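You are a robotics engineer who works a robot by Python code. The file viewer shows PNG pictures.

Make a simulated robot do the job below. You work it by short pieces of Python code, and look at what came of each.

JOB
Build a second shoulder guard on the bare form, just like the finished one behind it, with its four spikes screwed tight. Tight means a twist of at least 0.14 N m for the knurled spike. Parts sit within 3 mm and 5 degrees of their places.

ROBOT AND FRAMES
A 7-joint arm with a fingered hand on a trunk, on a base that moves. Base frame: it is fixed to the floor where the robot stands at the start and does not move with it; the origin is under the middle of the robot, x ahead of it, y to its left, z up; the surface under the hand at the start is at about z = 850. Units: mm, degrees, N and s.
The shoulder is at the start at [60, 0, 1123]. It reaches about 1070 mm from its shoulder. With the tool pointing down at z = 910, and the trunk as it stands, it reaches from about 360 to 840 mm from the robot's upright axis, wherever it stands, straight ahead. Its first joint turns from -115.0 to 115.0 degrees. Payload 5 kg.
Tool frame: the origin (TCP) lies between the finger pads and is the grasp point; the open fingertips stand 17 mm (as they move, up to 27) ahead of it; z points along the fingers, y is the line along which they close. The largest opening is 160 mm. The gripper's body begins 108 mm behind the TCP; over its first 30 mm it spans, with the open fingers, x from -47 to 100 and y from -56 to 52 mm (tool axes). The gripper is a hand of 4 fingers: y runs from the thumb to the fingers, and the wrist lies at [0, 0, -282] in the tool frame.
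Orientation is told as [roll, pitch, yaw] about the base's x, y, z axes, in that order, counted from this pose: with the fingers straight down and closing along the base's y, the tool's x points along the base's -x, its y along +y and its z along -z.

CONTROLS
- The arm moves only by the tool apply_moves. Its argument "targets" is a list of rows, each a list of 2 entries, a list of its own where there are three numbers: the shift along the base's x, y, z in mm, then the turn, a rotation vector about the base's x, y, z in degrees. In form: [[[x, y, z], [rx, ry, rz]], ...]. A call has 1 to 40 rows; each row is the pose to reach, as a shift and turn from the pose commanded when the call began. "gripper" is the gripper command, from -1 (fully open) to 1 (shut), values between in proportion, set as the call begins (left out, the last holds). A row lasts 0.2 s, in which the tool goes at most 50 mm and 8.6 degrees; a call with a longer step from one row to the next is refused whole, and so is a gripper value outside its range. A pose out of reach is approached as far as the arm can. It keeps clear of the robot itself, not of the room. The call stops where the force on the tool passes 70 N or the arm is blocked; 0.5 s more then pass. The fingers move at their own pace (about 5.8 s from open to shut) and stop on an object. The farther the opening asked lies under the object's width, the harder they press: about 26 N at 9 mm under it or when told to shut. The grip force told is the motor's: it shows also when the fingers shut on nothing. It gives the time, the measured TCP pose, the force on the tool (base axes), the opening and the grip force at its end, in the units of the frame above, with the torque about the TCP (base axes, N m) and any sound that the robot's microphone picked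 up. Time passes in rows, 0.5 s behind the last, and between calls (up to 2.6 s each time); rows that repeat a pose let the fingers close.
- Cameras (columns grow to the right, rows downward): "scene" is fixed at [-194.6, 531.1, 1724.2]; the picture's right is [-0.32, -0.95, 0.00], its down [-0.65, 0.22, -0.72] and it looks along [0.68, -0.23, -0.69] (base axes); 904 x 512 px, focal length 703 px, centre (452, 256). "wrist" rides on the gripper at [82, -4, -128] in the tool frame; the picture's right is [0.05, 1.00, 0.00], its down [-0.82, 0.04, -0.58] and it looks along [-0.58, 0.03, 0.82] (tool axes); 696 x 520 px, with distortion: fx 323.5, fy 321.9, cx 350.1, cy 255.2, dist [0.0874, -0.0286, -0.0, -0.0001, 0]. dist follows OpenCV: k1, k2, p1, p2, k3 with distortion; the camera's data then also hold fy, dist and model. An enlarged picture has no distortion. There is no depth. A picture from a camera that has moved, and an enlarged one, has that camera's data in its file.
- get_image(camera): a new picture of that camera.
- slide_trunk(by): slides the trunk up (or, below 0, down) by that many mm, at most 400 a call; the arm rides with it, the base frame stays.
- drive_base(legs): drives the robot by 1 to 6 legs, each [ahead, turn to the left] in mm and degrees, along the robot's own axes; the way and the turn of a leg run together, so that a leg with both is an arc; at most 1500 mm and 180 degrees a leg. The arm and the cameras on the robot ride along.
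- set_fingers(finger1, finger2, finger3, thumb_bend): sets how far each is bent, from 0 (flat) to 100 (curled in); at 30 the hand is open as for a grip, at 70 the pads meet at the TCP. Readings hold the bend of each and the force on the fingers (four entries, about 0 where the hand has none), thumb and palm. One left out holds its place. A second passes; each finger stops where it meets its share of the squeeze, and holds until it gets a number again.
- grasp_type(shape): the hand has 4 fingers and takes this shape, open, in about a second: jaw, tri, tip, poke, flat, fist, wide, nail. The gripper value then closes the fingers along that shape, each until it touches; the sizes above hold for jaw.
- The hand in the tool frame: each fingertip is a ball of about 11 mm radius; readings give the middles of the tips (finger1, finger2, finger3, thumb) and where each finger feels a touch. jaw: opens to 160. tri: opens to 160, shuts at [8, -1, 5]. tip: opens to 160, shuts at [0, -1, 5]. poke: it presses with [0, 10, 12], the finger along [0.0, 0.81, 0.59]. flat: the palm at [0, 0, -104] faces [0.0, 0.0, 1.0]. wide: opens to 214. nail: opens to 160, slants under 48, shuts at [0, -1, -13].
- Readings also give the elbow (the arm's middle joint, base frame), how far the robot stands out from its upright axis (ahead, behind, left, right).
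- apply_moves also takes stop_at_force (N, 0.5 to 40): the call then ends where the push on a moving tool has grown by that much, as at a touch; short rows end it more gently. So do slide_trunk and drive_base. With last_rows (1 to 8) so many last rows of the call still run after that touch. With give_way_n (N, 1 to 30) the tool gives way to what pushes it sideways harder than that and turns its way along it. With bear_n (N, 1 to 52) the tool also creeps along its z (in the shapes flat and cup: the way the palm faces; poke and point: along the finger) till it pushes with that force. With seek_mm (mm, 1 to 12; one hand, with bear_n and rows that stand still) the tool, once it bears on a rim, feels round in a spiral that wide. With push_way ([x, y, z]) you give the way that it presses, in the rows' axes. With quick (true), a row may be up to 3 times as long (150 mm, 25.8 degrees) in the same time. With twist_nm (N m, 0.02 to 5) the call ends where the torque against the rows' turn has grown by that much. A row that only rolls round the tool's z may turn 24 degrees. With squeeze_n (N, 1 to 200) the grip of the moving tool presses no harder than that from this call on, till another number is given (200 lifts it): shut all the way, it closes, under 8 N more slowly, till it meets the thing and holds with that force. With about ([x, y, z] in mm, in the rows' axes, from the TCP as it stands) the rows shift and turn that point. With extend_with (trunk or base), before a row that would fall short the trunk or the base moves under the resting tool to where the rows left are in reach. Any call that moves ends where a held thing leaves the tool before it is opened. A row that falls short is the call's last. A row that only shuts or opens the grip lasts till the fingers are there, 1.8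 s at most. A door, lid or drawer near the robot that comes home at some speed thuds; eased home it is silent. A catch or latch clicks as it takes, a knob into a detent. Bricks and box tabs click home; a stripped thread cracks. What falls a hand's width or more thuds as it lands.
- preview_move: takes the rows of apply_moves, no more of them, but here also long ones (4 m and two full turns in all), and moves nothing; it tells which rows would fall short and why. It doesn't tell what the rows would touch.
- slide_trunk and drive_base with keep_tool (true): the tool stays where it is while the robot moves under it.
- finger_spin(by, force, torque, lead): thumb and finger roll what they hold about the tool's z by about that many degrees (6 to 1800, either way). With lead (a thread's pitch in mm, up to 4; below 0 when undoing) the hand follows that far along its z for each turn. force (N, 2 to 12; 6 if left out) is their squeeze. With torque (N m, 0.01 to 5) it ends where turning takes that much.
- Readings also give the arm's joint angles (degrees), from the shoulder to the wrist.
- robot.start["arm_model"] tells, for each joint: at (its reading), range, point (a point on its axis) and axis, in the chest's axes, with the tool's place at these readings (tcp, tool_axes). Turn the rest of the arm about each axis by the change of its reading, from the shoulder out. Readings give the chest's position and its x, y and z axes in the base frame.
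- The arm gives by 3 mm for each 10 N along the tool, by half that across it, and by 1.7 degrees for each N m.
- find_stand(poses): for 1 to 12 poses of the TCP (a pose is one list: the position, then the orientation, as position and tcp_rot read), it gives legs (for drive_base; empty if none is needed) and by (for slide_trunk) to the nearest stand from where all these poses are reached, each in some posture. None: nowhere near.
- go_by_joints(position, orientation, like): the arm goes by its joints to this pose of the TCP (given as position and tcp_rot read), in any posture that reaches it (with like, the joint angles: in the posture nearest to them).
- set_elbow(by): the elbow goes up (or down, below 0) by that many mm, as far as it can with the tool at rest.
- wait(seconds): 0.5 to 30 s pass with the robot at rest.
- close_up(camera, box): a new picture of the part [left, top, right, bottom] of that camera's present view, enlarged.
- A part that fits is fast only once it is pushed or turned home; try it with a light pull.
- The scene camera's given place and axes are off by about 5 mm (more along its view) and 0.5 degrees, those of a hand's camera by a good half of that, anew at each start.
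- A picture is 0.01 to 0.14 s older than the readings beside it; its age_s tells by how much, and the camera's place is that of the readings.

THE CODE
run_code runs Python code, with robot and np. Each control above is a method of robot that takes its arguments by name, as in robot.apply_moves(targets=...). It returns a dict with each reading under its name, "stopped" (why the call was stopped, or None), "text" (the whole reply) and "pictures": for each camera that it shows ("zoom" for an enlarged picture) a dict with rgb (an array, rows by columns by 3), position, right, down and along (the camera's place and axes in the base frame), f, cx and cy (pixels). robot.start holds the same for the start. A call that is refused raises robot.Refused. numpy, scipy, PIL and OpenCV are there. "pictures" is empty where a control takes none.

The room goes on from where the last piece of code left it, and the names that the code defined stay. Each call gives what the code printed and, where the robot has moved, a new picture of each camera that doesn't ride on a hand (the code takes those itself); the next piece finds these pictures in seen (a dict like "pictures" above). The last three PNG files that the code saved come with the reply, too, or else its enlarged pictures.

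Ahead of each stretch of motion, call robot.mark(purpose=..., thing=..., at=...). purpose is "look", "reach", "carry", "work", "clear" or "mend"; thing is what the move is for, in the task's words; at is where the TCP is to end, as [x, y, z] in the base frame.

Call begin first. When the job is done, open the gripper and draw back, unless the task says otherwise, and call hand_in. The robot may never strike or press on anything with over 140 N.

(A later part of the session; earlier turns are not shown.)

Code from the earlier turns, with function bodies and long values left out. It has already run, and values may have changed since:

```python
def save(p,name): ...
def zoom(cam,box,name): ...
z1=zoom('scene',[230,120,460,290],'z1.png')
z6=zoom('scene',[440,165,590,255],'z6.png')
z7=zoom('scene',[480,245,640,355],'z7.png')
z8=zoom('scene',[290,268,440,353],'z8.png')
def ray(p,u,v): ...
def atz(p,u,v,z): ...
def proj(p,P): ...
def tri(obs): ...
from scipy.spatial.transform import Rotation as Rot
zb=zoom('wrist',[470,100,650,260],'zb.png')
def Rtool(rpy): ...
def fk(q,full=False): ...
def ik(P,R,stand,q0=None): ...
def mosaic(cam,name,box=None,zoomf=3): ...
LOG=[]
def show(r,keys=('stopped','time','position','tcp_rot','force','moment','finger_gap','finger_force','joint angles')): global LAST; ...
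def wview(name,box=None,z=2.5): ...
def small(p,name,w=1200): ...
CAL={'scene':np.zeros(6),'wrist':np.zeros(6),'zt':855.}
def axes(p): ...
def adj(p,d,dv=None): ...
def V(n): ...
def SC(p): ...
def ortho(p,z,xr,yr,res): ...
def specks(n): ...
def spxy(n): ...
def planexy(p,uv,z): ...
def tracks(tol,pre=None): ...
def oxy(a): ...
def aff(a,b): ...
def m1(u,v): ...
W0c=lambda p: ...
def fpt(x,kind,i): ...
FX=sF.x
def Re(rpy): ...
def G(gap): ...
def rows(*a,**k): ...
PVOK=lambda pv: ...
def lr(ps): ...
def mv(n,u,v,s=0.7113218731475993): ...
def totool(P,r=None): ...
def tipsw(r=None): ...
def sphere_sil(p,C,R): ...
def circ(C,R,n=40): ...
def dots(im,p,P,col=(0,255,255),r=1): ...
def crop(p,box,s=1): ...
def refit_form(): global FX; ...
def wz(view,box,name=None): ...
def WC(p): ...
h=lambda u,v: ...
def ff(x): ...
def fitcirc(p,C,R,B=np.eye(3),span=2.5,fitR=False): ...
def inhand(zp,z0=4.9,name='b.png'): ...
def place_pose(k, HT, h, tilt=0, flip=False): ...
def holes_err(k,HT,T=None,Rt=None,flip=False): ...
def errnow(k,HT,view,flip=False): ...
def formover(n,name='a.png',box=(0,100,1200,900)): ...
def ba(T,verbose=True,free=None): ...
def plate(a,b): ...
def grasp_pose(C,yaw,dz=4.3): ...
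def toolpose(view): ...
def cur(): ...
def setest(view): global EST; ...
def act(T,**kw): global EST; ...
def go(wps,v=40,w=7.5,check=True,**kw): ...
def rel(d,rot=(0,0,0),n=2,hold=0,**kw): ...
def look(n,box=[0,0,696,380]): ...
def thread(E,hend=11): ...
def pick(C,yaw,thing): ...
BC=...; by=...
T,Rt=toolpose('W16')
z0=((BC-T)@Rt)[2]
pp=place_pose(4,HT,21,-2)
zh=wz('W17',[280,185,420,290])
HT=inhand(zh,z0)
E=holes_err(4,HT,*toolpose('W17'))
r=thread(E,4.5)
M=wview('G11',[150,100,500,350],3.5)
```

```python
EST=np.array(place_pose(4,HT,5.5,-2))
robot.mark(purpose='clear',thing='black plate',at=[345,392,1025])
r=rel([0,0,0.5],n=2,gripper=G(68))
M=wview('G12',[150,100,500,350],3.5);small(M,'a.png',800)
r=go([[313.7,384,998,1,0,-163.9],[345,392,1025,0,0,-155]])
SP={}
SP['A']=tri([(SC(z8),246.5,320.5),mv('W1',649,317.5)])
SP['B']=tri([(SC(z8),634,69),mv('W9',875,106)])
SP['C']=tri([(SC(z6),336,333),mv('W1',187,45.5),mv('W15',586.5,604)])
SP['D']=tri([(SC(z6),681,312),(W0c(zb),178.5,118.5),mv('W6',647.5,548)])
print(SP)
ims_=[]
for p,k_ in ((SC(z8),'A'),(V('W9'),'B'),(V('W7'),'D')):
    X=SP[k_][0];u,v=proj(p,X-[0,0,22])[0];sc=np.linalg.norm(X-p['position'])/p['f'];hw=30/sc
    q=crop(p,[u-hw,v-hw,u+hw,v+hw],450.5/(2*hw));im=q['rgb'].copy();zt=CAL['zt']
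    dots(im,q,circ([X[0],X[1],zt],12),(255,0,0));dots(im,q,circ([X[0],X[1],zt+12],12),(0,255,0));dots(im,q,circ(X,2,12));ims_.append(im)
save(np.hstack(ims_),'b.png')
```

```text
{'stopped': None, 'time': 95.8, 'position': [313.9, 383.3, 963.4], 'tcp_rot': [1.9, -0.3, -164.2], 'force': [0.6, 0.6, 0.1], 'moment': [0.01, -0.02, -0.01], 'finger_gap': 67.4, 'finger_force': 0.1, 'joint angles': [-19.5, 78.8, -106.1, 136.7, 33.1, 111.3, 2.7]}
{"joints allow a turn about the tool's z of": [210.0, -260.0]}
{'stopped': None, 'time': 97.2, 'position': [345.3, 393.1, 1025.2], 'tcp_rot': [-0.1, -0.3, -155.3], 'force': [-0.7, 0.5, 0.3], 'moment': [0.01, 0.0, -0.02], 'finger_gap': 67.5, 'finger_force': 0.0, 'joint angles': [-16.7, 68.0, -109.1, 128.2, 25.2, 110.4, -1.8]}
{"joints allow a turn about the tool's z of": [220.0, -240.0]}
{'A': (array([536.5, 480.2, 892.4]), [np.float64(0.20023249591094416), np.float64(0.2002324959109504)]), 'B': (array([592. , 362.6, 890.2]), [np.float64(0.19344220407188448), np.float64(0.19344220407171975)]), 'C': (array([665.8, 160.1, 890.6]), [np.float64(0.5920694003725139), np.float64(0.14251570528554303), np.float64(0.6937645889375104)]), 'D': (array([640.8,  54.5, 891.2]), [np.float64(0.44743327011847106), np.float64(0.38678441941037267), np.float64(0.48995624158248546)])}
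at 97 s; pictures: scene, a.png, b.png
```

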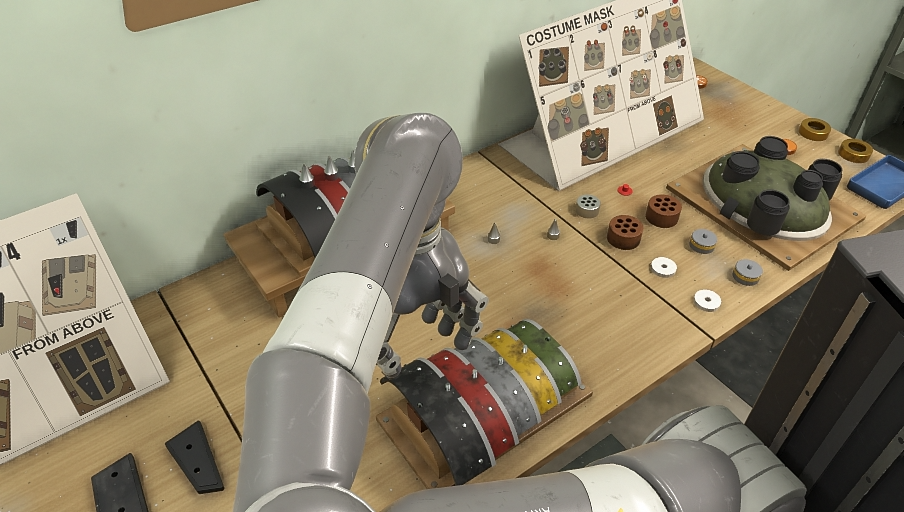

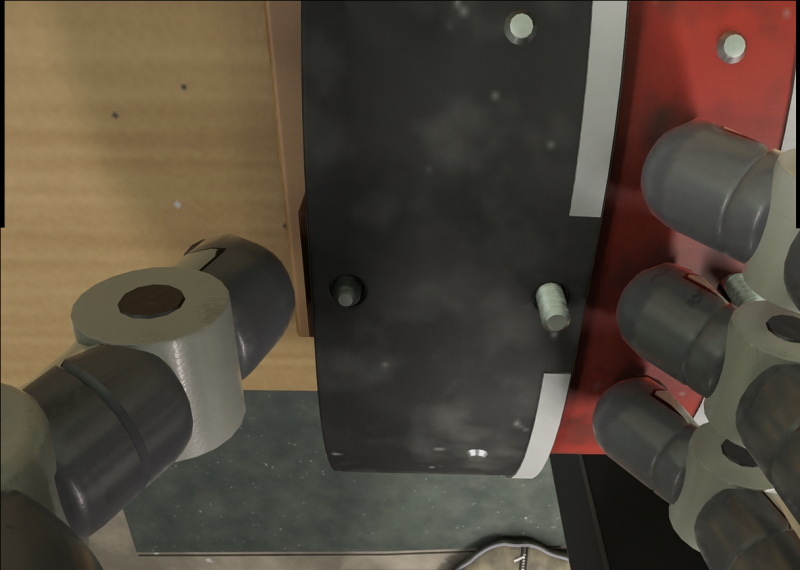

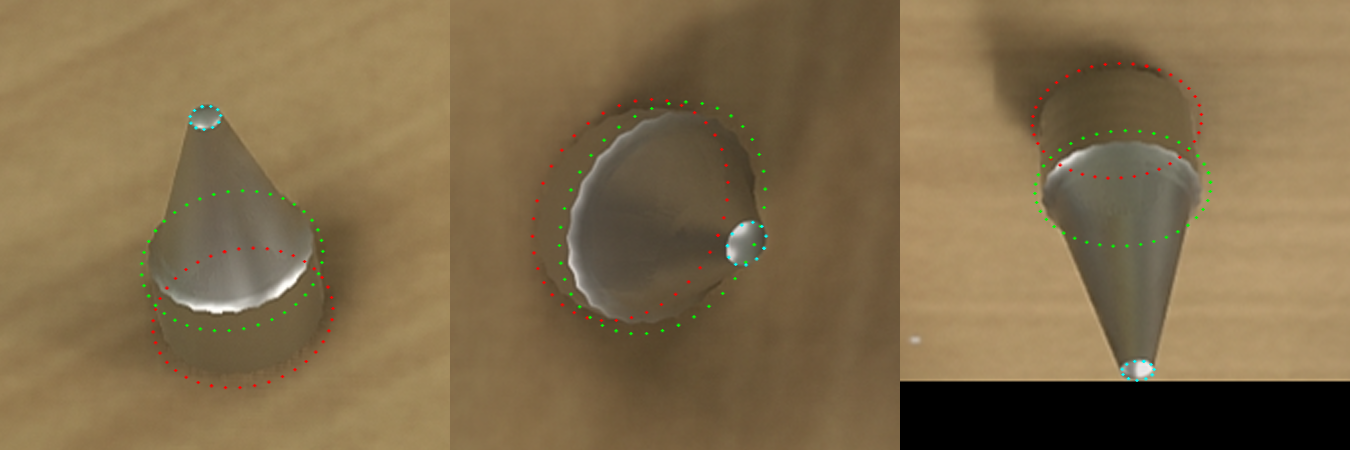

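```python
ts_=lambda P:(round(0.955*P[0]+0.296*P[1]),round(-0.296*P[0]+0.955*P[1]),round(P[2]))
for n,a,b in[('black plain corner',(362,412),(581,409)),('black trim corner',(463,368),(511,370)),('red trim corner',(526,326),(448,345)),('grey trim',(586,287),(384,320)),('stand right',(783,261),(221,180))]:
    X,e=tri([(SC(z1),*a),mv('W1',*b)]);print(n,ts_(X),round(e[0],1))
print({k:ts_(v[0]) for k,v in SP.items()})
A=atz(SC(z8),246.5,320.5,CAL['zt']+40);print(A)
robot.mark(purpose='reach',thing='first spike',at=[float(A[0]),float(A[1]),868])
r=robot.grasp_type(shape='tip');show(r);print(r['fingertips'],r['bend'])
r=go([[400,420,1030,-80],[470,450,1015,0],[528,477,970,30],[A[0],A[1],925,32]],gripper=G(36));print(r['fingertips'],r['bend'],r['elbow'])
M=look('W18',[0,0,696,520]);small(M,'m.png')
```

```text
black plain corner (717, 280, 969) 1.0
black trim corner (719, 222, 967) 0.5
red trim corner (730, 178, 965) 0.2
grey trim (739, 135, 964) 0.3
stand right (737, 4, 918) 0.5
{'A': (654, 300, 892), 'B': (673, 171, 890), 'C': (683, -44, 891), 'D': (628, -138, 891)}
[537.3 480.  891.3]
{'stopped': None, 'time': 98.1, 'position': [345.4, 393.0, 1025.1], 'tcp_rot': [-0.1, -0.3, -155.3], 'force': [0.2, 0.3, -0.6], 'moment': [-0.01, 0.0, 0.0], 'finger_gap': 159.9, 'finger_force': 0.0, 'joint angles': [-16.7, 68.1, -109.2, 128.2, 25.2, 110.4, -1.8]}
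[[29.5, 120.5, -12.6], [0.5, 88.8, 7.0], [-29.4, 116.8, -9.2], [-0.7, -89.6, 4.7]] [5.0, 30.0, 9.0, 31.0]
{'stopped': None, 'time': 104.2, 'position': [537.3, 480.9, 925.3], 'tcp_rot': [0.0, 0.1, 31.9], 'force': [-0.6, -0.1, -0.2], 'moment': [0.02, -0.02, 0.0], 'finger_gap': 36.0, 'finger_force': 0.1, 'joint angles': [23.6, 43.9, -46.8, 94.7, 18.0, 68.0, -139.1]}
{"joints allow a turn about the tool's z of": [360.0, -80.0]}
[[30.4, 124.1, -14.3], [0.8, 28.1, 5.9], [-30.3, 122.3, -12.5], [0.2, -31.3, 4.0]] [2.0, 61.0, 3.0, 61.0] [187.5, 450.1, 1381.2]
115 tracks {'W17': 13, 'W18': 17} med err 0.022 wrist [ 0.14  0.27 -1.33 -0.05  0.04 -0.17] zt 851.24 {'W17': array([-0.8 , -0.23,  0.96, -0.03,  0.04, -0.01]), 'W18': array([-0.33, -0.83, -0.09, -0.06,  0.09,  0.07])}
form [370.1 194.4 922.9  16.6  44.    6.   23.2   9.2  15.8   9.8  10.1   9.7] 1.3
est [538.6 479.7 924.8   0.    0.1  31.9]
at 104 s; pictures: scene, m.png
```

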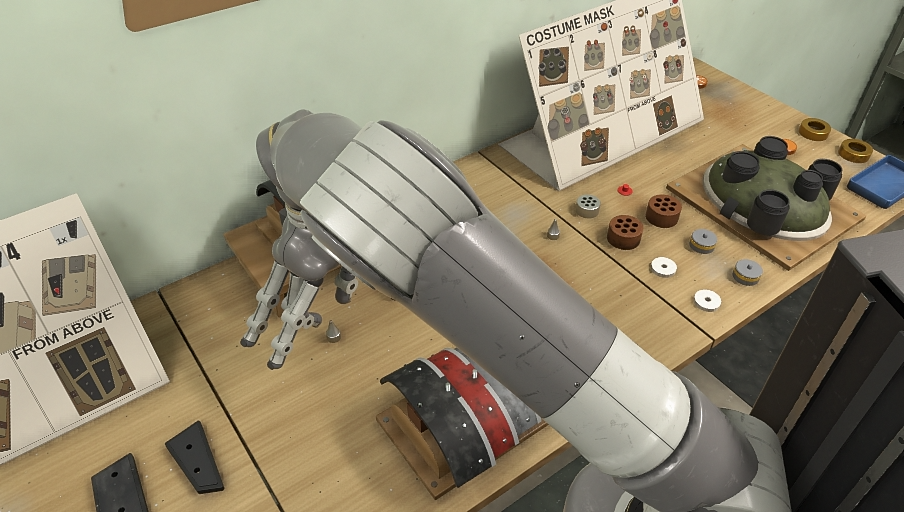

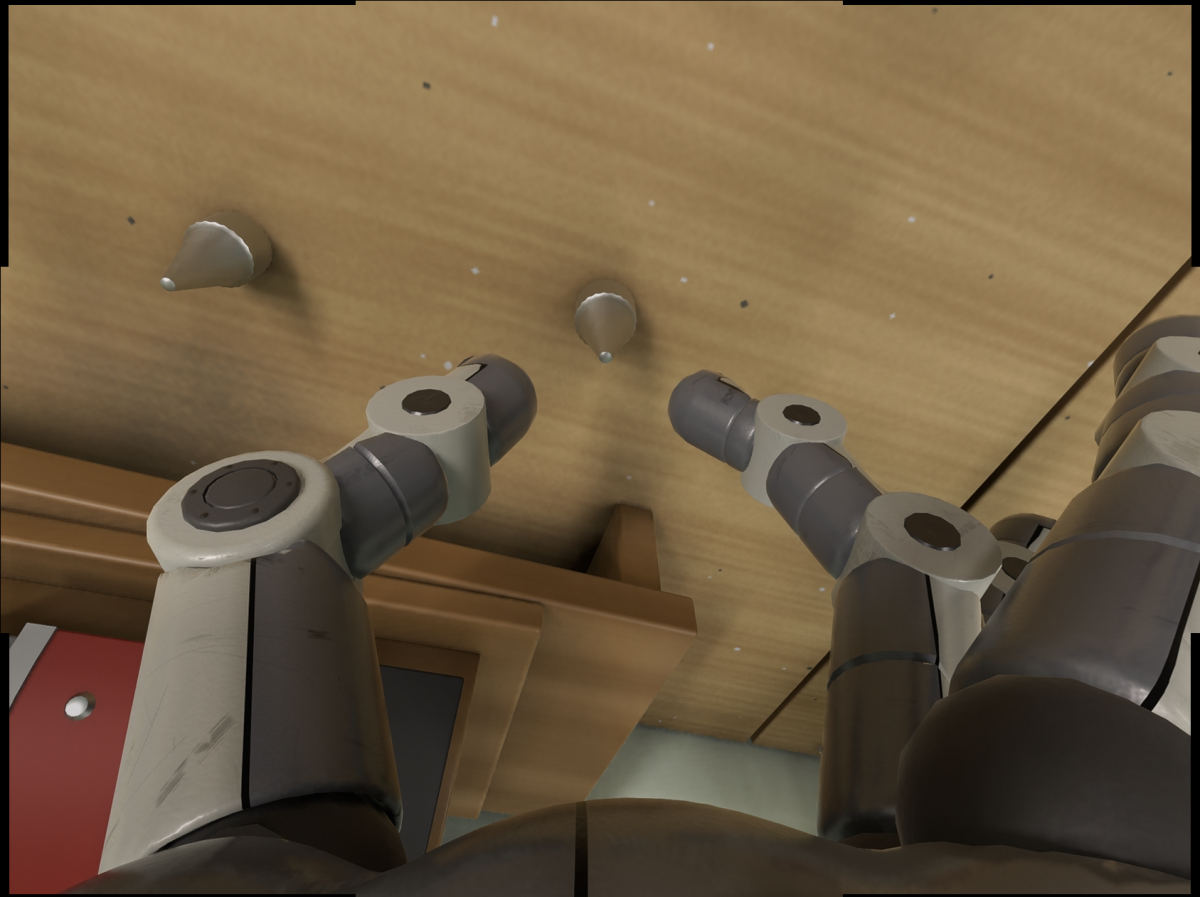

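```python
print(tri([(SC(z8),246.5,320.5),mv('W18',605.5,356.5)]),atz(*mv('W18',605.5,356.5),CAL['zt']+40))
print('B',tri([(SC(z8),634,69),mv('W9',875,106),mv('W18',168,284)]),atz(*mv('W18',168,284),CAL['zt']+40),atz(*mv('W9',875,106),CAL['zt']+40))
A=(A+atz(*mv('W18',605.5,356.5),CAL['zt']+40))/2
def pickspike(X,yaw,thing):
    P=np.array([X[0],X[1],0])-Rtool([0,0,yaw])@[0.2,-0.4,0]
    robot.mark(purpose='reach',thing=thing,at=[float(P[0]),float(P[1]),868])
    r=go([[P[0],P[1],897,yaw],[P[0],P[1],873,yaw]],v=18,check=False)
    assert r['stopped'] is None and max(r['finger forces'])<1
    r=act([[[0,0,-z],[0,0,0]] for z in(1.5,3,4,4.8,5.6,6.4,7.2)],stop_at_force=2.5);print(r['finger forces'])
    r=rel([0,0,0.2],n=2,gripper=1,squeeze_n=10);print(r['finger forces'],r['fingertips']);return r
r=pickspike(A,32,'first spike')
M=look('W19');zh=wz('W19',[280,175,420,280],'b.png')
```

```text
(array([537.5, 480.1, 891.2]), [np.float64(0.07671779771138271), np.float64(0.07671779771144245)]) [537.5 480.2 891.2]
B (array([591.9, 362.7, 890.5]), [np.float64(0.1551252303977484), np.float64(0.2390642135240759), np.float64(0.08945876215567887)]) [591.3 363.  891.2] [591.7 362.9 891.2]
{'stopped': None, 'time': 105.6, 'position': [535.3, 479.9, 871.5], 'tcp_rot': [0.0, 0.0, 31.8], 'force': [-0.3, -0.3, 0.4], 'moment': [-0.01, 0.01, 0.02], 'finger_gap': 36.0, 'finger_force': 0.1, 'joint angles': [24.8, 48.1, -44.5, 96.1, 23.9, 62.4, -139.9]}
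{"joints allow a turn about the tool's z of": [360.0, -90.0]}
{'stopped': "stopped in row 6: the force on the tool changed by as much as was asked; the commanded pose now lies on the row's line, as far along as the tool got", 'time': 107.4, 'position': [536.4, 482.3, 867.6], 'tcp_rot': [-0.1, 0.0, 31.8], 'force': [-0.4, 1.2, 0.8], 'moment': [0.0, 0.0, 0.03], 'finger_gap': 36.3, 'finger_force': 0.1, 'joint angles': [25.0, 48.5, -44.2, 95.9, 24.2, 62.0, -139.8]}
{"joints allow a turn about the tool's z of": [360.0, -90.0], 'stopped in row 6': "the force on the tool changed by as much as was asked; the commanded pose now lies on the row's line, as far along as the tool got"}
[0.0, 0.1, 0.0, 0.0, 0.2, 0.0]
{'stopped': None, 'time': 109.3, 'position': [535.8, 479.6, 868.4], 'tcp_rot': [-0.1, 0.0, 31.8], 'force': [0.3, -0.2, 1.2], 'moment': [-0.06, 0.0, -0.01], 'finger_gap': 18.3, 'finger_force': 10.2, 'joint angles': [25.0, 48.5, -44.2, 96.0, 24.2, 61.9, -139.8]}
{'touch': [None, [-0.8, 10.4, 6.1], None, [1.3, -12.9, 6.7]], "joints allow a turn about the tool's z of": [360.0, -90.0]}
[0.0, 7.7, 0.0, 0.1, 9.0, 0.0] [[30.2, 108.1, -1.6], [0.2, 18.0, 6.1], [-30.2, 105.4, -0.1], [0.1, -20.6, 3.2]]
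117 tracks {'W18': 18, 'W19': 11} med err 0.022 wrist [ 0.17  0.32 -1.39 -0.04  0.03 -0.17] zt 851.24 {'W18': array([-0.31, -0.85, -0.15, -0.05,  0.09,  0.07]), 'W19': array([-0.08,  0.21,  1.03, -0.07, -0.03,  0.01])}
form [370.1 194.4 922.9  16.6  44.    6.   23.2   9.2  15.8   9.8  10.1   9.7] 1.3
est [537.8 480.1 868.3   0.   -0.1  31.8]
at 109 s; pictures: scene, b.png
```

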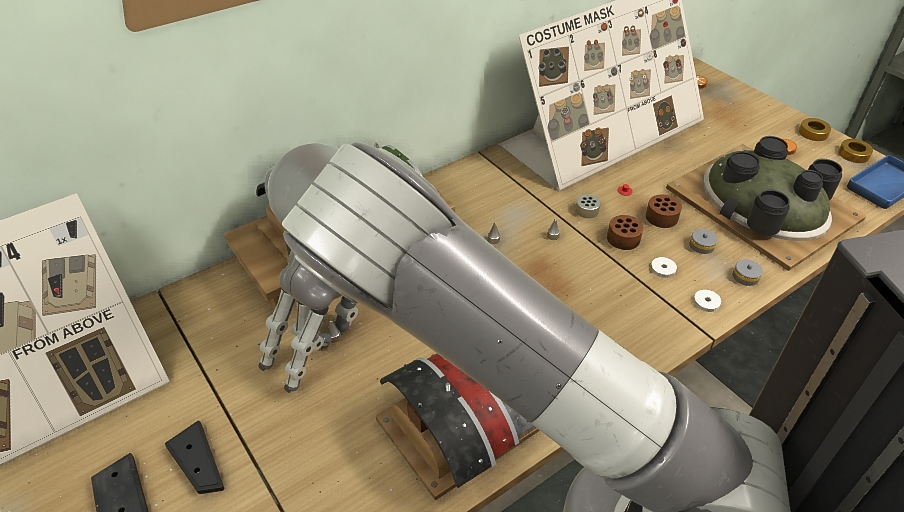

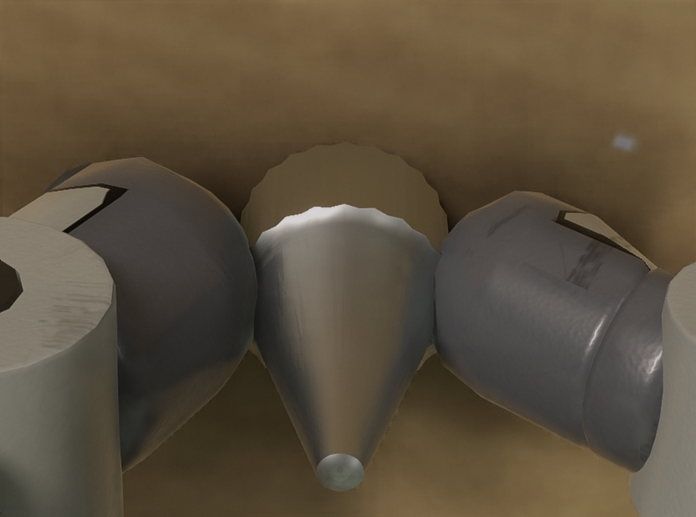

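```python
def spike_over(zp,B,ax=(0,0,1),name='b.png',extra=None):
    p=WC(zp);im=p['rgb'].copy();ax=np.array(ax,float);ax/=np.linalg.norm(ax);Rr=Rot.align_vectors([ax],[[0,0,1]])[0].as_matrix()
    for R_,h_,c in((11,0,(255,0,0)),(11,14,(0,255,0)),(2,40,(0,255,255))): dots(im,p,B+circ([0,0,h_],R_,40 if R_>5 else 16)@Rr.T,c,.9)
    if extra is not None: dots(im,p,extra,(255,0,255),.9)
    save(im,name);return im
T,Rt=toolpose('W19');tip=fitcirc(WC(zh),atz(WC(zh),340,471,CAL['zt']+40),2,span=.6)[0];print(tip,A,(tip-T)@Rt)
spike_over(zh,tip-[0,0,40],name='a.png');SB=(tip-[0,0,40]-T)@Rt;print(SB);zref=zh
def over_stud(i,SB,h,yaw=-58):
    P=fpt(FX,'st',i)+[0,0,h]-Rtool([0,0,yaw])@SB;return [*P,0,0,yaw]
pp=over_stud(4,SB,5);print(np.array(pp))
robot.mark(purpose='carry',thing='first spike',at=[float(pp[0]),float(pp[1]),float(pp[2]-8)])
r=go([[537.8,480,895,31.8],[500,462,985,20],[400,405,1022,-20],[pp[0]+6,pp[1]+3,1015,-55],[pp[0],pp[1],998,-58],pp],v=32);print(r['finger forces'],r['fingertips'])
M=look('W20');zh=wz('W20',[280,175,420,280]);T,Rt=toolpose('W20');spike_over(zh,T+Rt@SB,-Rt[:,2],extra=circ(fpt(FX,'st',4),3,16));formover('W20',box=(200,0,1500,900));print(T+Rt@SB-fpt(FX,'st',4))
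```

```text
[538.1 480.  891.2] [537.4 480.1 891.2] [ -0.3  -0.3 -22.9]
[-0.2 -0.3 17.1]
[320.1 363.3 986.2   0.    0.  -58. ]
{'stopped': None, 'time': 113.2, 'position': [317.1, 363.5, 988.0], 'tcp_rot': [-0.2, 0.0, -58.1], 'force': [-0.3, 1.2, 0.2], 'moment': [0.01, -0.01, 0.0], 'finger_gap': 18.3, 'finger_force': 9.6, 'joint angles': [-29.0, 36.3, -101.0, 136.6, 22.9, 70.1, -66.5]}
{'touch': [None, [-1.2, 9.9, 5.7], None, [2.1, -11.1, 5.1]], "joints allow a turn about the tool's z of": [320.0, -150.0]}
[0.1, 7.8, 0.1, 0.0, 7.8, 0.0] [[29.4, 94.2, 4.9], [0.2, 18.0, 6.1], [-29.1, 94.9, 4.4], [0.1, -20.6, 3.2]]
118 tracks {'W19': 11, 'W20': 20} med err 0.022 wrist [ 0.16  0.31 -1.4  -0.05  0.03 -0.17] zt 851.23 {'W19': array([-0.05,  0.24,  1.  , -0.07, -0.03,  0.01]), 'W20': array([-0.44, -0.17,  0.54, -0.09,  0.02, -0.03])}
form [370.1 194.4 922.9  16.6  44.    6.   23.2   9.2  15.8   9.8  10.1   9.7] 1.3
est [318.1 362.2 987.4  -0.2  -0.1 -58.1]
[-2.  -1.2  6.2]
at 113 s; pictures: scene, b.png, a.png
```

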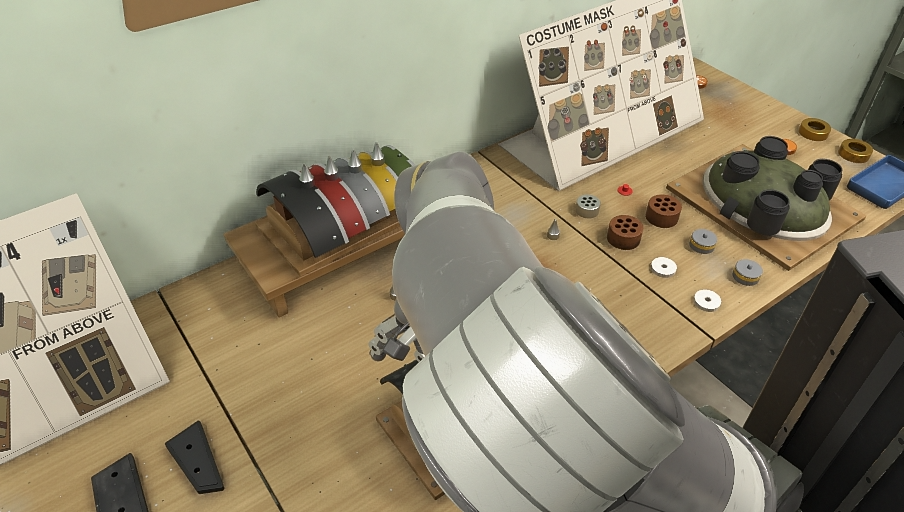

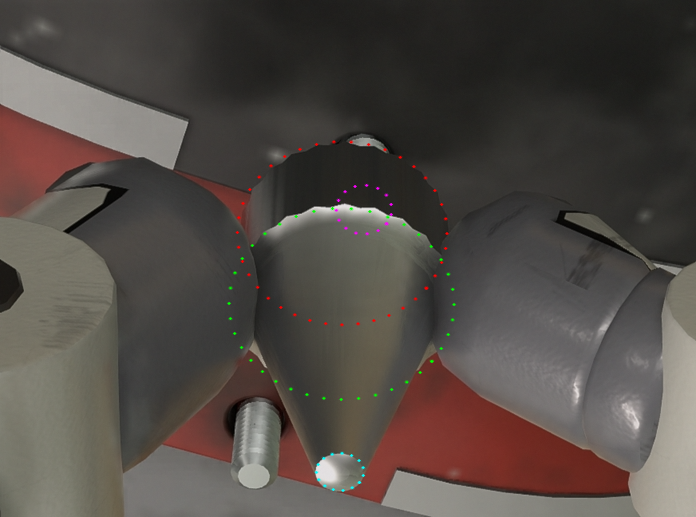

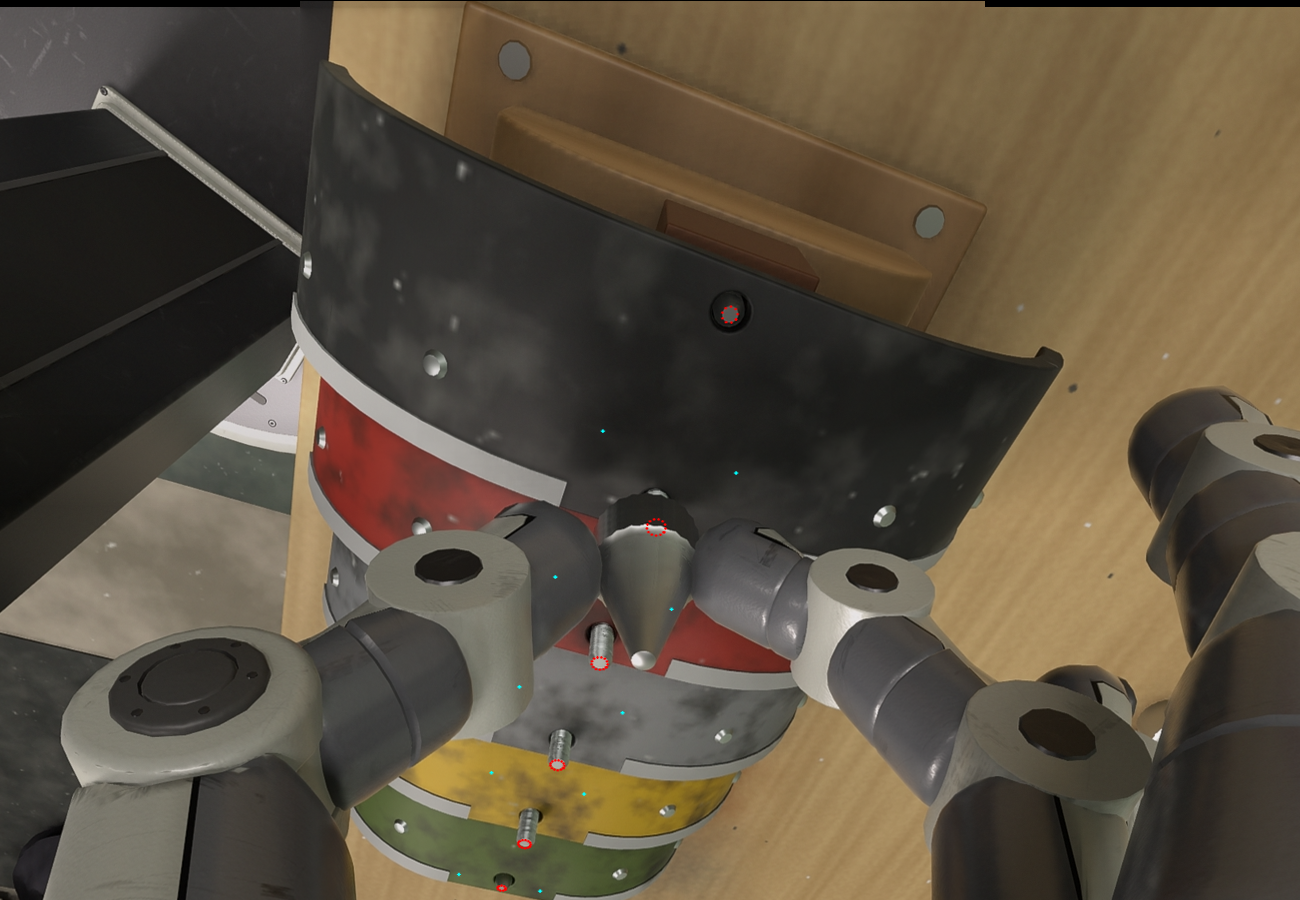

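```python
e=T+Rt@SB-fpt(FX,'st',4)
r=act([[[-e[0],-e[1],-float(z)],[0,0,0]] for z in [1.5,3.2,4.8]+list(np.arange(6,e[2]+10.5,1.0))],stop_at_force=2.5);print(r['finger forces'],r['fingertips'])
M=look('W21');zh=wz('W21',[280,175,420,280]);T,Rt=toolpose('W21');spike_over(zh,T+Rt@SB,-Rt[:,2],extra=circ(fpt(FX,'st',4),3,16));print(T+Rt@SB-fpt(FX,'st',4))
```

```text
{'stopped': "stopped in row 8: the force on the tool changed by as much as was asked; the commanded pose now lies on the row's line, as far along as the tool got", 'time': 115.3, 'position': [319.6, 365.4, 979.4], 'tcp_rot': [-0.2, 0.0, -58.1], 'force': [-0.2, 0.0, 0.7], 'moment': [-0.03, -0.02, 0.02], 'finger_gap': 18.4, 'finger_force': 10.2, 'joint angles': [-27.3, 36.3, -98.8, 136.6, 24.3, 68.7, -66.5]}
{'touch': [None, [-1.5, 9.7, 5.8], None, [2.3, -11.6, 4.9]], "joints allow a turn about the tool's z of": [320.0, -150.0], 'stopped in row 8': "the force on the tool changed by as much as was asked; the commanded pose now lies on the row's line, as far along as the tool got"}
[0.0, 8.0, 0.1, 0.0, 8.1, 0.0] [[29.4, 94.2, 4.9], [0.2, 18.0, 6.1], [-29.1, 94.9, 4.4], [0.1, -20.6, 3.2]]
118 tracks {'W20': 20, 'W21': 17} med err 0.023 wrist [ 0.17  0.33 -1.37 -0.05  0.03 -0.17] zt 851.22 {'W20': array([-0.59, -0.11,  0.62, -0.08,  0.02, -0.03]), 'W21': array([ 1.17, -0.59, -0.95, -0.03, -0.02,  0.08])}
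form [370.1 194.4 922.9  16.6  44.    6.   23.2   9.2  15.8   9.8  10.1   9.7] 1.3
est [320.8 363.9 979.7  -0.2  -0.  -58.1]
[ 0.7  0.5 -1.5]
at 115 s; pictures: scene, b.png
```

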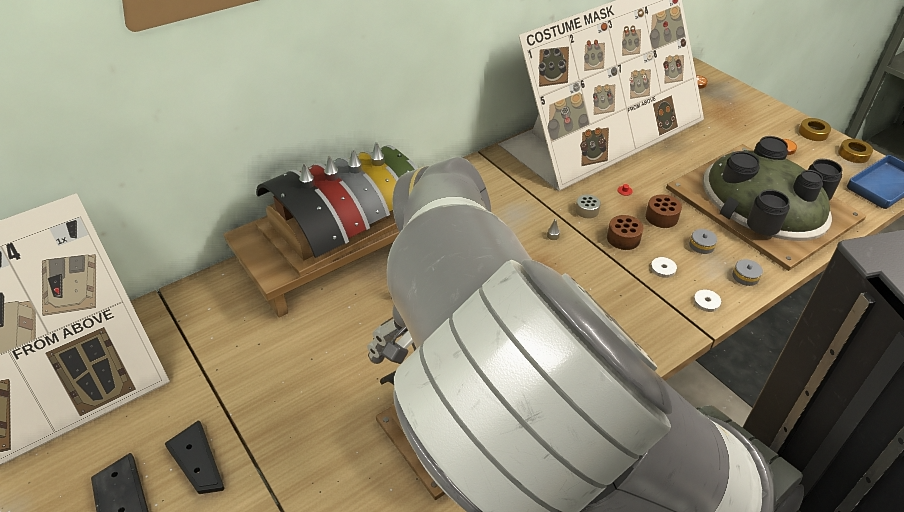

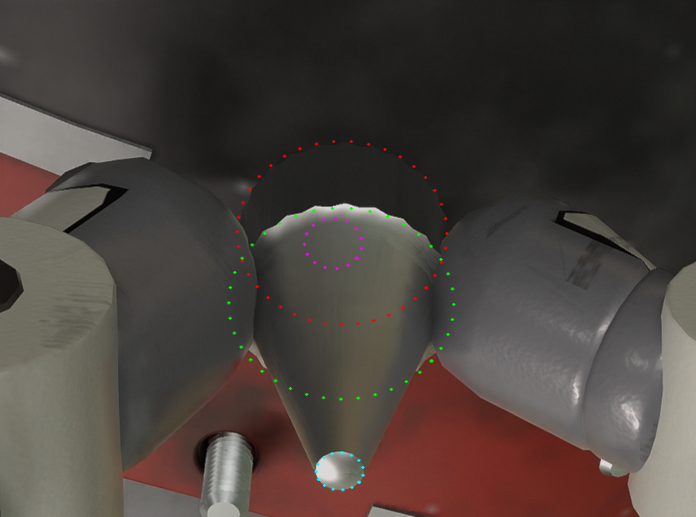

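```python
robot.mark(purpose='work',thing='first spike',at=[320,363,970])
def twist(deg,n,d=(0,0,0),hold=0,**kw):
    T=[[(np.array(d,float)*min(1,(i+1)/2)*[1,1,0]+[0,0,d[2]*(i+1)/n]).tolist(),[0,0,deg*(i+1)/n]] for i in range(n)];T+=[T[-1]]*hold
    return act(T,**kw)
r=twist(-60,9,(-.4,-.3,0),bear_n=3,twist_nm=0.1);print(r['text'])
M=look('W22');zh=wz('W22',[280,175,420,280]);T,Rt=toolpose('W22');spike_over(zh,T+Rt@SB,-Rt[:,2],extra=circ(fpt(FX,'st',4),3,16));print(T+Rt@SB-fpt(FX,'st',4))
```

```text
{'stopped': None, 'time': 117.5, 'position': [320.3, 365.1, 975.0], 'tcp_rot': [0.0, -0.3, -118.2], 'force': [0.2, -0.9, 2.3], 'moment': [0.01, 0.03, 0.01], 'finger_gap': 18.5, 'finger_force': 9.8, 'joint angles': [-22.2, 54.6, -101.6, 137.0, 32.1, 85.4, -25.5]}
{'touch': [None, [-1.0, 10.2, 5.9], None, [0.9, -11.4, 4.5]], "joints allow a turn about the tool's z of": [260.0, -210.0]}
time: 117.5
position: [320.3, 365.1, 975.0]
tcp_rot: [0.0, -0.3, -118.2]
force: [0.2, -0.9, 2.3]
moment: [0.01, 0.03, 0.01]
finger_gap: 18.5
finger_force: 9.8
shape: tip
bend: [27.0, 67.0, 27.0, 65.0]
finger forces: [0.0, 9.0, 0.0, 0.0, 8.7, 0.0]
fingertips: [[29.4, 94.2, 4.9], [0.2, 18.0, 6.1], [-29.1, 94.9, 4.4], [0.1, -20.6, 3.2]]
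touch: [-, [-1.0, 10.2, 5.9], -, [0.9, -11.4, 4.5]]
joint angles: [-22.2, 54.6, -101.6, 137.0, 32.1, 85.4, -25.5]
elbow: [-28.1, 519.8, 1354.5]
joints allow a turn about the tool's z of: [260.0, -210.0]
trunk travel left (down, up): [-732.0, 258.0]
robot x, y, heading: [16.0, 155.0, 84.0]
stands out: [449.0, 302.0, 345.0, 395.0]
chest position: [16.2, 153.2, 1127.0]
chest axes: [[0.1035, 0.9946, -0.0001], [-0.9946, 0.1035, -0.0001], [0.0, 0.0001, 1.0]]
120 tracks {'W21': 17, 'W22': 11} med err 0.023 wrist [ 0.17  0.35 -1.36 -0.05  0.04 -0.18] zt 851.19 {'W21': array([ 1.13, -0.55, -0.94, -0.03, -0.01,  0.07]), 'W22': array([ 0.17, -0.77,  0.04, -0.02, -0.01,  0.26])}
form [370.  194.4 922.8  16.6  44.    6.   23.2   9.2  15.8   9.8  10.1   9.7] 1.3
est [ 320.2  363.7  974.6   -0.    -0.3 -117.9]
[-0.1  0.6 -6.7]
at 117 s; pictures: scene, b.png
```

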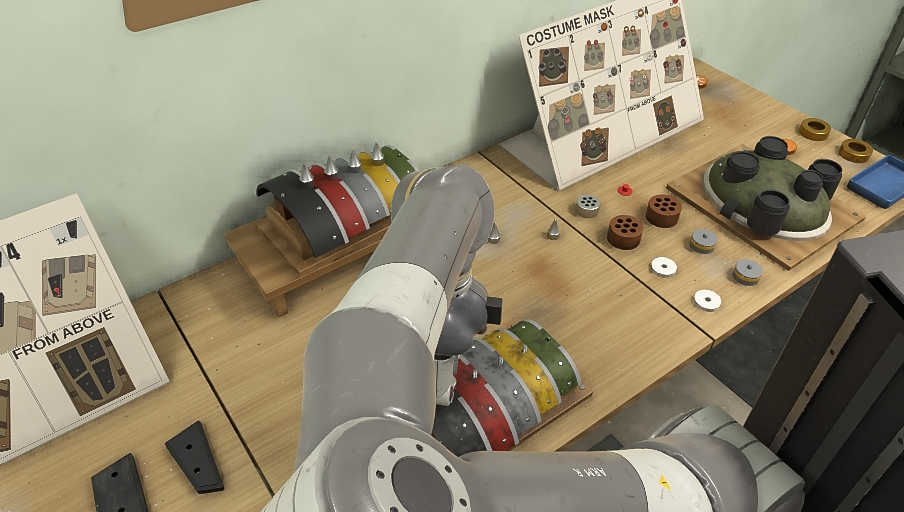

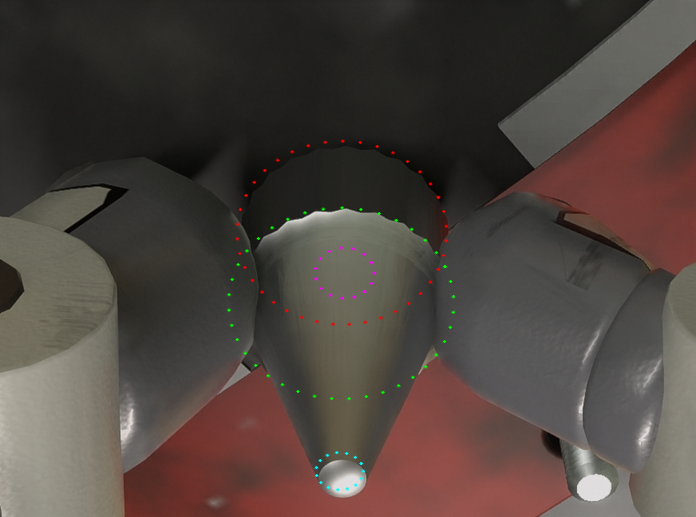

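```python
def spike_h(zp,i,h0,name='b.png',span=2.5):
    p=WC(zp);top=fpt(FX,'sb',i)+[0,0,12]
    C=fitcirc(p,top+[0,0,40+h0],2,span=span)[0];u,v=proj(p,C)[0];o,d=ray(p,u,v)
    t=((top-o)[:2]@d[:2])/(d[:2]@d[:2]);X=o+t*d;h=X[2]-40-top[2]
    print('spike',i,'bottom over plate',round(h,2),'side',np.round((X-top)[:2],2));spike_over(zp,top+[0,0,h],name=name);return h
h0=spike_h(zh,4,5,'a.png')
r=robot.finger_spin(by=360,force=6,torque=0.1,lead=1.0);EST=None;show(r);print(r['text'])
M=look('W23');zh=wz('W23',[280,175,420,280]);h1=spike_h(zh,4,h0-1)
```

```text
spike 4 bottom over plate 4.63 side [-0.1  0. ]
{'stopped': None, 'time': 134.1, 'position': [318.8, 363.8, 973.1], 'tcp_rot': [-0.2, 0.2, 62.2], 'force': [-0.2, 0.3, -0.1], 'moment': [0.04, -0.03, 0.0], 'finger_gap': 28.1, 'finger_force': 0.1, 'joint angles': [-10.2, 92.8, -113.2, 137.4, 22.6, 136.9, 111.2]}
{'mean force': [-0.04, -0.42, 0.0], 'fingers rolled': 360.0, 'strokes': 3}
time: 134.1
position: [318.8, 363.8, 973.1]
tcp_rot: [-0.2, 0.2, 62.2]
force: [-0.2, 0.3, -0.1]
mean force: [-0.04, -0.42, 0.0]
moment: [0.04, -0.03, 0.0]
finger_gap: 28.1
finger_force: 0.1
shape: tip
bend: [4.0, 63.0, 5.0, 63.0]
finger forces: [0.0, 0.0, 0.0, 0.0, 0.0, 0.0]
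fingertips: [[30.7, 123.0, -11.5], [0.2, 25.1, 5.8], [-29.8, 121.0, -11.8], [0.7, -25.6, 4.2]]
joint angles: [-10.2, 92.8, -113.2, 137.4, 22.6, 136.9, 111.2]
elbow: [28.9, 602.2, 1120.7]
trunk travel left (down, up): [-732.0, 258.0]
robot x, y, heading: [16.0, 155.0, 84.0]
stands out: [523.0, 302.0, 345.0, 361.0]
chest position: [15.9, 152.6, 1128.4]
chest axes: [[0.1034, 0.9946, -0.0001], [-0.9946, 0.1034, 0.0], [0.0, 0.0001, 1.0]]
fingers rolled: 360.0
strokes: 3
123 tracks {'W22': 11, 'W23': 16} med err 0.024 wrist [ 0.2   0.36 -1.33 -0.05  0.04 -0.18] zt 851.21 {'W22': array([ 0.17, -0.78,  0.06, -0.02, -0.01,  0.26]), 'W23': array([-0.27,  0.51, -0.33, -0.01, -0.01, -0.05])}
form [370.1 194.4 922.9  16.6  44.    6.   23.2   9.2  15.8   9.8  10.1   9.7] 1.3
est [321.1 363.6 973.3  -0.3   0.2  62.2]
spike 4 bottom over plate 3.99 side [-0.1  0.1]
at 134 s; pictures: scene, a.png, b.png
```

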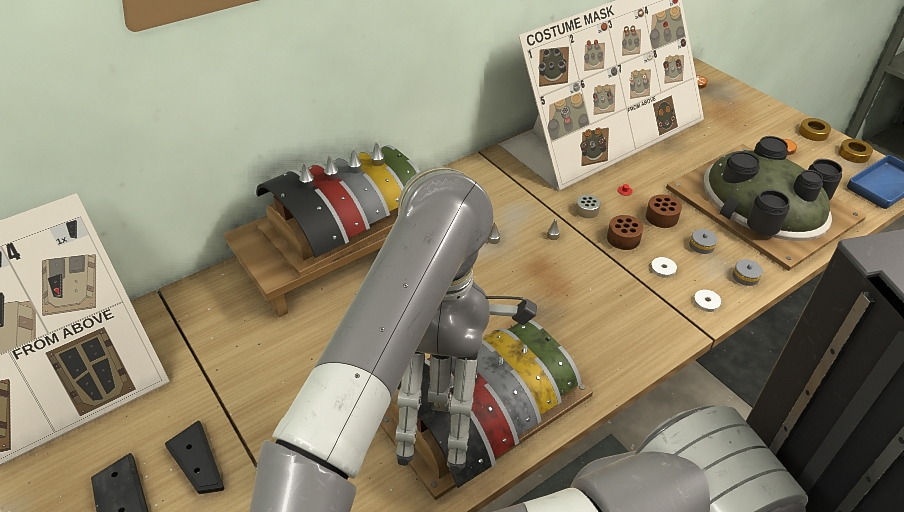

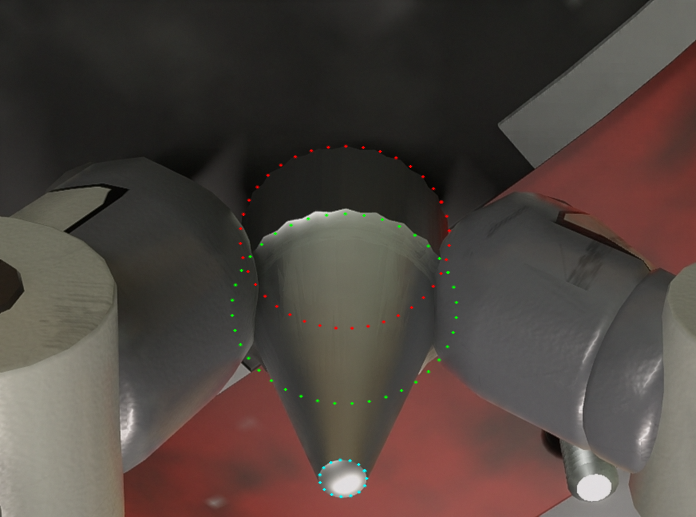

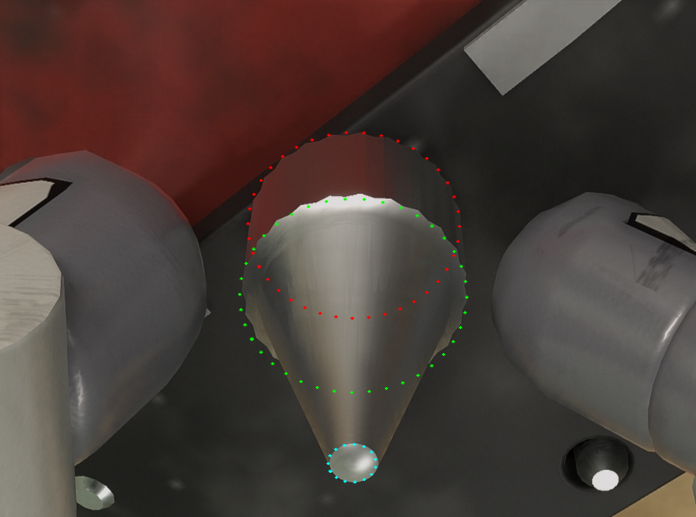

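```python
def show(r,keys=('stopped','time','position','tcp_rot','force','moment','finger_gap','finger_force','finger forces','elbow')):
    global LAST
    LAST=r;LOG.append({k:v for k,v in r.items() if k!='pictures'})
    extra=[k for k in r if k not in robot.start and not k.startswith('stopped') and not k.startswith('joints allow') and k!='touch']
    print(*[(str(r.get(k))[:75]) for k in keys],{k:r[k] for k in extra} or '')
def turn(deg,d=(0,0,0),step=22,hold=0,**kw):
    n=int(np.ceil(abs(deg)/step+1));st=np.ones(n);st[0]=st[-1]=.5;fr=np.cumsum(st)/st.sum()
    T=[[(np.array(d,float)*f_).tolist(),[0,0,float(deg*f_)]] for f_ in fr];T+=[T[-1]]*hold
    return act(T,**kw)
try:
    r=turn(330,(-.6,-.3,0.7))
except robot.Refused as ex: print('refused',ex)
M=look('W24');zh=wz('W24',[280,175,420,280]);h1=spike_h(zh,4,4,'a.png');print(EST[:3]-fpt(FX,'st',4),LOG[-1]['joint angles'])
```

```text
None 138.5 [321.3, 364.0, 972.6] [-0.1, -0.1, 31.9] [0.9, 0.9, -0.1] [0.02, 0.02, -0.01] 28.2 0.0 [0.0, 0.0, 0.0, 0.1, 0.0, 0.0] [45.8, 242.5, 1509.8] 
123 tracks {'W23': 16, 'W24': 33} med err 0.023 wrist [ 0.21  0.33 -1.3  -0.05  0.04 -0.18] zt 851.21 {'W23': array([-0.21,  0.51, -0.3 , -0.01, -0.01, -0.05]), 'W24': array([-0.45,  0.07, -0.71, -0.01,  0.02,  0.  ])}
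form [370.1 194.4 922.9  16.6  44.    6.   23.2   9.2  15.8   9.8  10.1   9.7] 1.3
est [321.3 362.4 973.4  -0.1  -0.   31.8]
spike 4 bottom over plate 3.9 side [-0.1  0.2]
[ 1.4 -0.6  9.2] [-45.2, 2.8, -103.3, 137.4, -9.4, 50.4, -111.8]
at 138 s; pictures: scene, a.png
```

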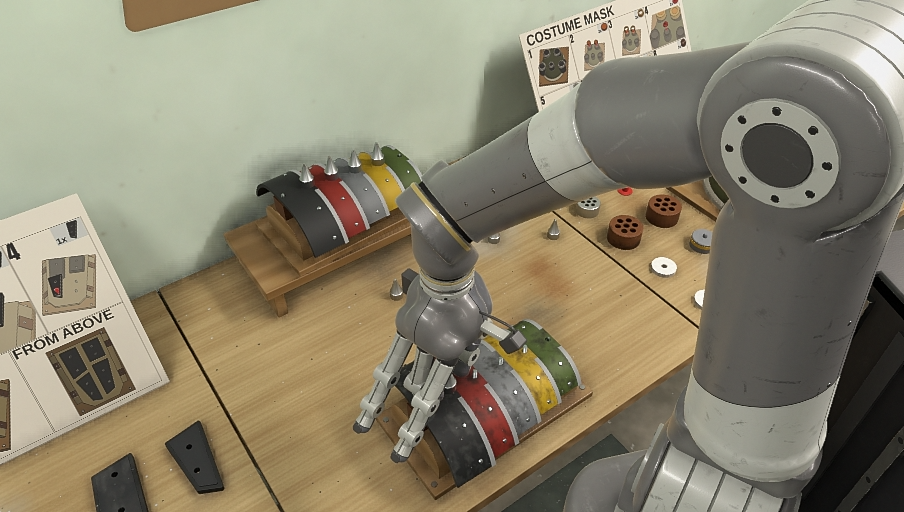

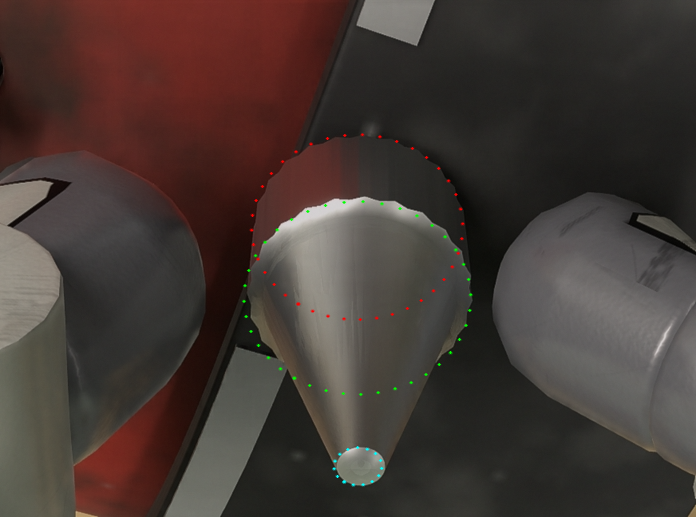

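```python
r=rel([-1.0,.4,.5],n=1,hold=1,gripper=G(10),squeeze_n=7);print(r['fingertips'])
r=turn(-330,(0,0,-.9),twist_nm=0.1);print(r['fingertips'],r.get('touch'))
M=look('W25');zh=wz('W25',[280,175,420,280]);h1=spike_h(zh,4,3,'a.png');print(EST[:3]-fpt(FX,'st',4),LOG[-1]['joint angles'])
```

```text
None 139.3 [318.7, 361.9, 974.8] [0.0, 0.0, 31.7] [0.0, 0.5, 1.2] [-0.01, -0.02, -0.04] 15.4 6.4 [0.1, 1.4, 0.0, 0.1, 1.5, 0.0] [41.7, 246.4, 1509.1] 
[[29.9, 121.1, -10.5], [-0.4, 20.5, 7.3], [-30.7, 122.0, -12.0], [-0.3, -21.1, 4.8]]
None 143.1 [320.1, 363.4, 973.4] [-0.4, 0.3, 61.4] [-3.1, -1.8, 2.9] [-0.02, 0.06, 0.03] 16.9 7.2 [0.1, 7.7, 0.1, 0.0, 6.2, 0.1] [28.7, 601.3, 1126.8] 
[[29.6, 94.0, 5.5], [0.4, 19.1, 5.7], [-29.6, 94.5, 3.8], [0.3, -19.2, 4.0]] [None, [0.2, 11.7, 6.6], None, [-0.3, -8.8, 4.4]]
123 tracks {'W24': 33, 'W25': 16} med err 0.024 wrist [ 0.19  0.32 -1.35 -0.05  0.04 -0.17] zt 851.19 {'W24': array([-0.45,  0.15, -0.75, -0.02,  0.01,  0.01]), 'W25': array([ 0.22, -0.75,  0.96,  0.05,  0.09, -0.1 ])}
form [370.1 194.4 922.8  16.6  44.    6.   23.2   9.2  15.8   9.8  10.1   9.7] 1.3
est [321.1 362.9 973.   -0.4   0.3  61.5]
spike 4 bottom over plate 3.18 side [-0.3  0.1]
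[ 1.3 -0.1  8.8] [-10.4, 92.0, -113.2, 137.2, 22.9, 135.6, 113.0]
at 143 s; pictures: scene, a.png
```

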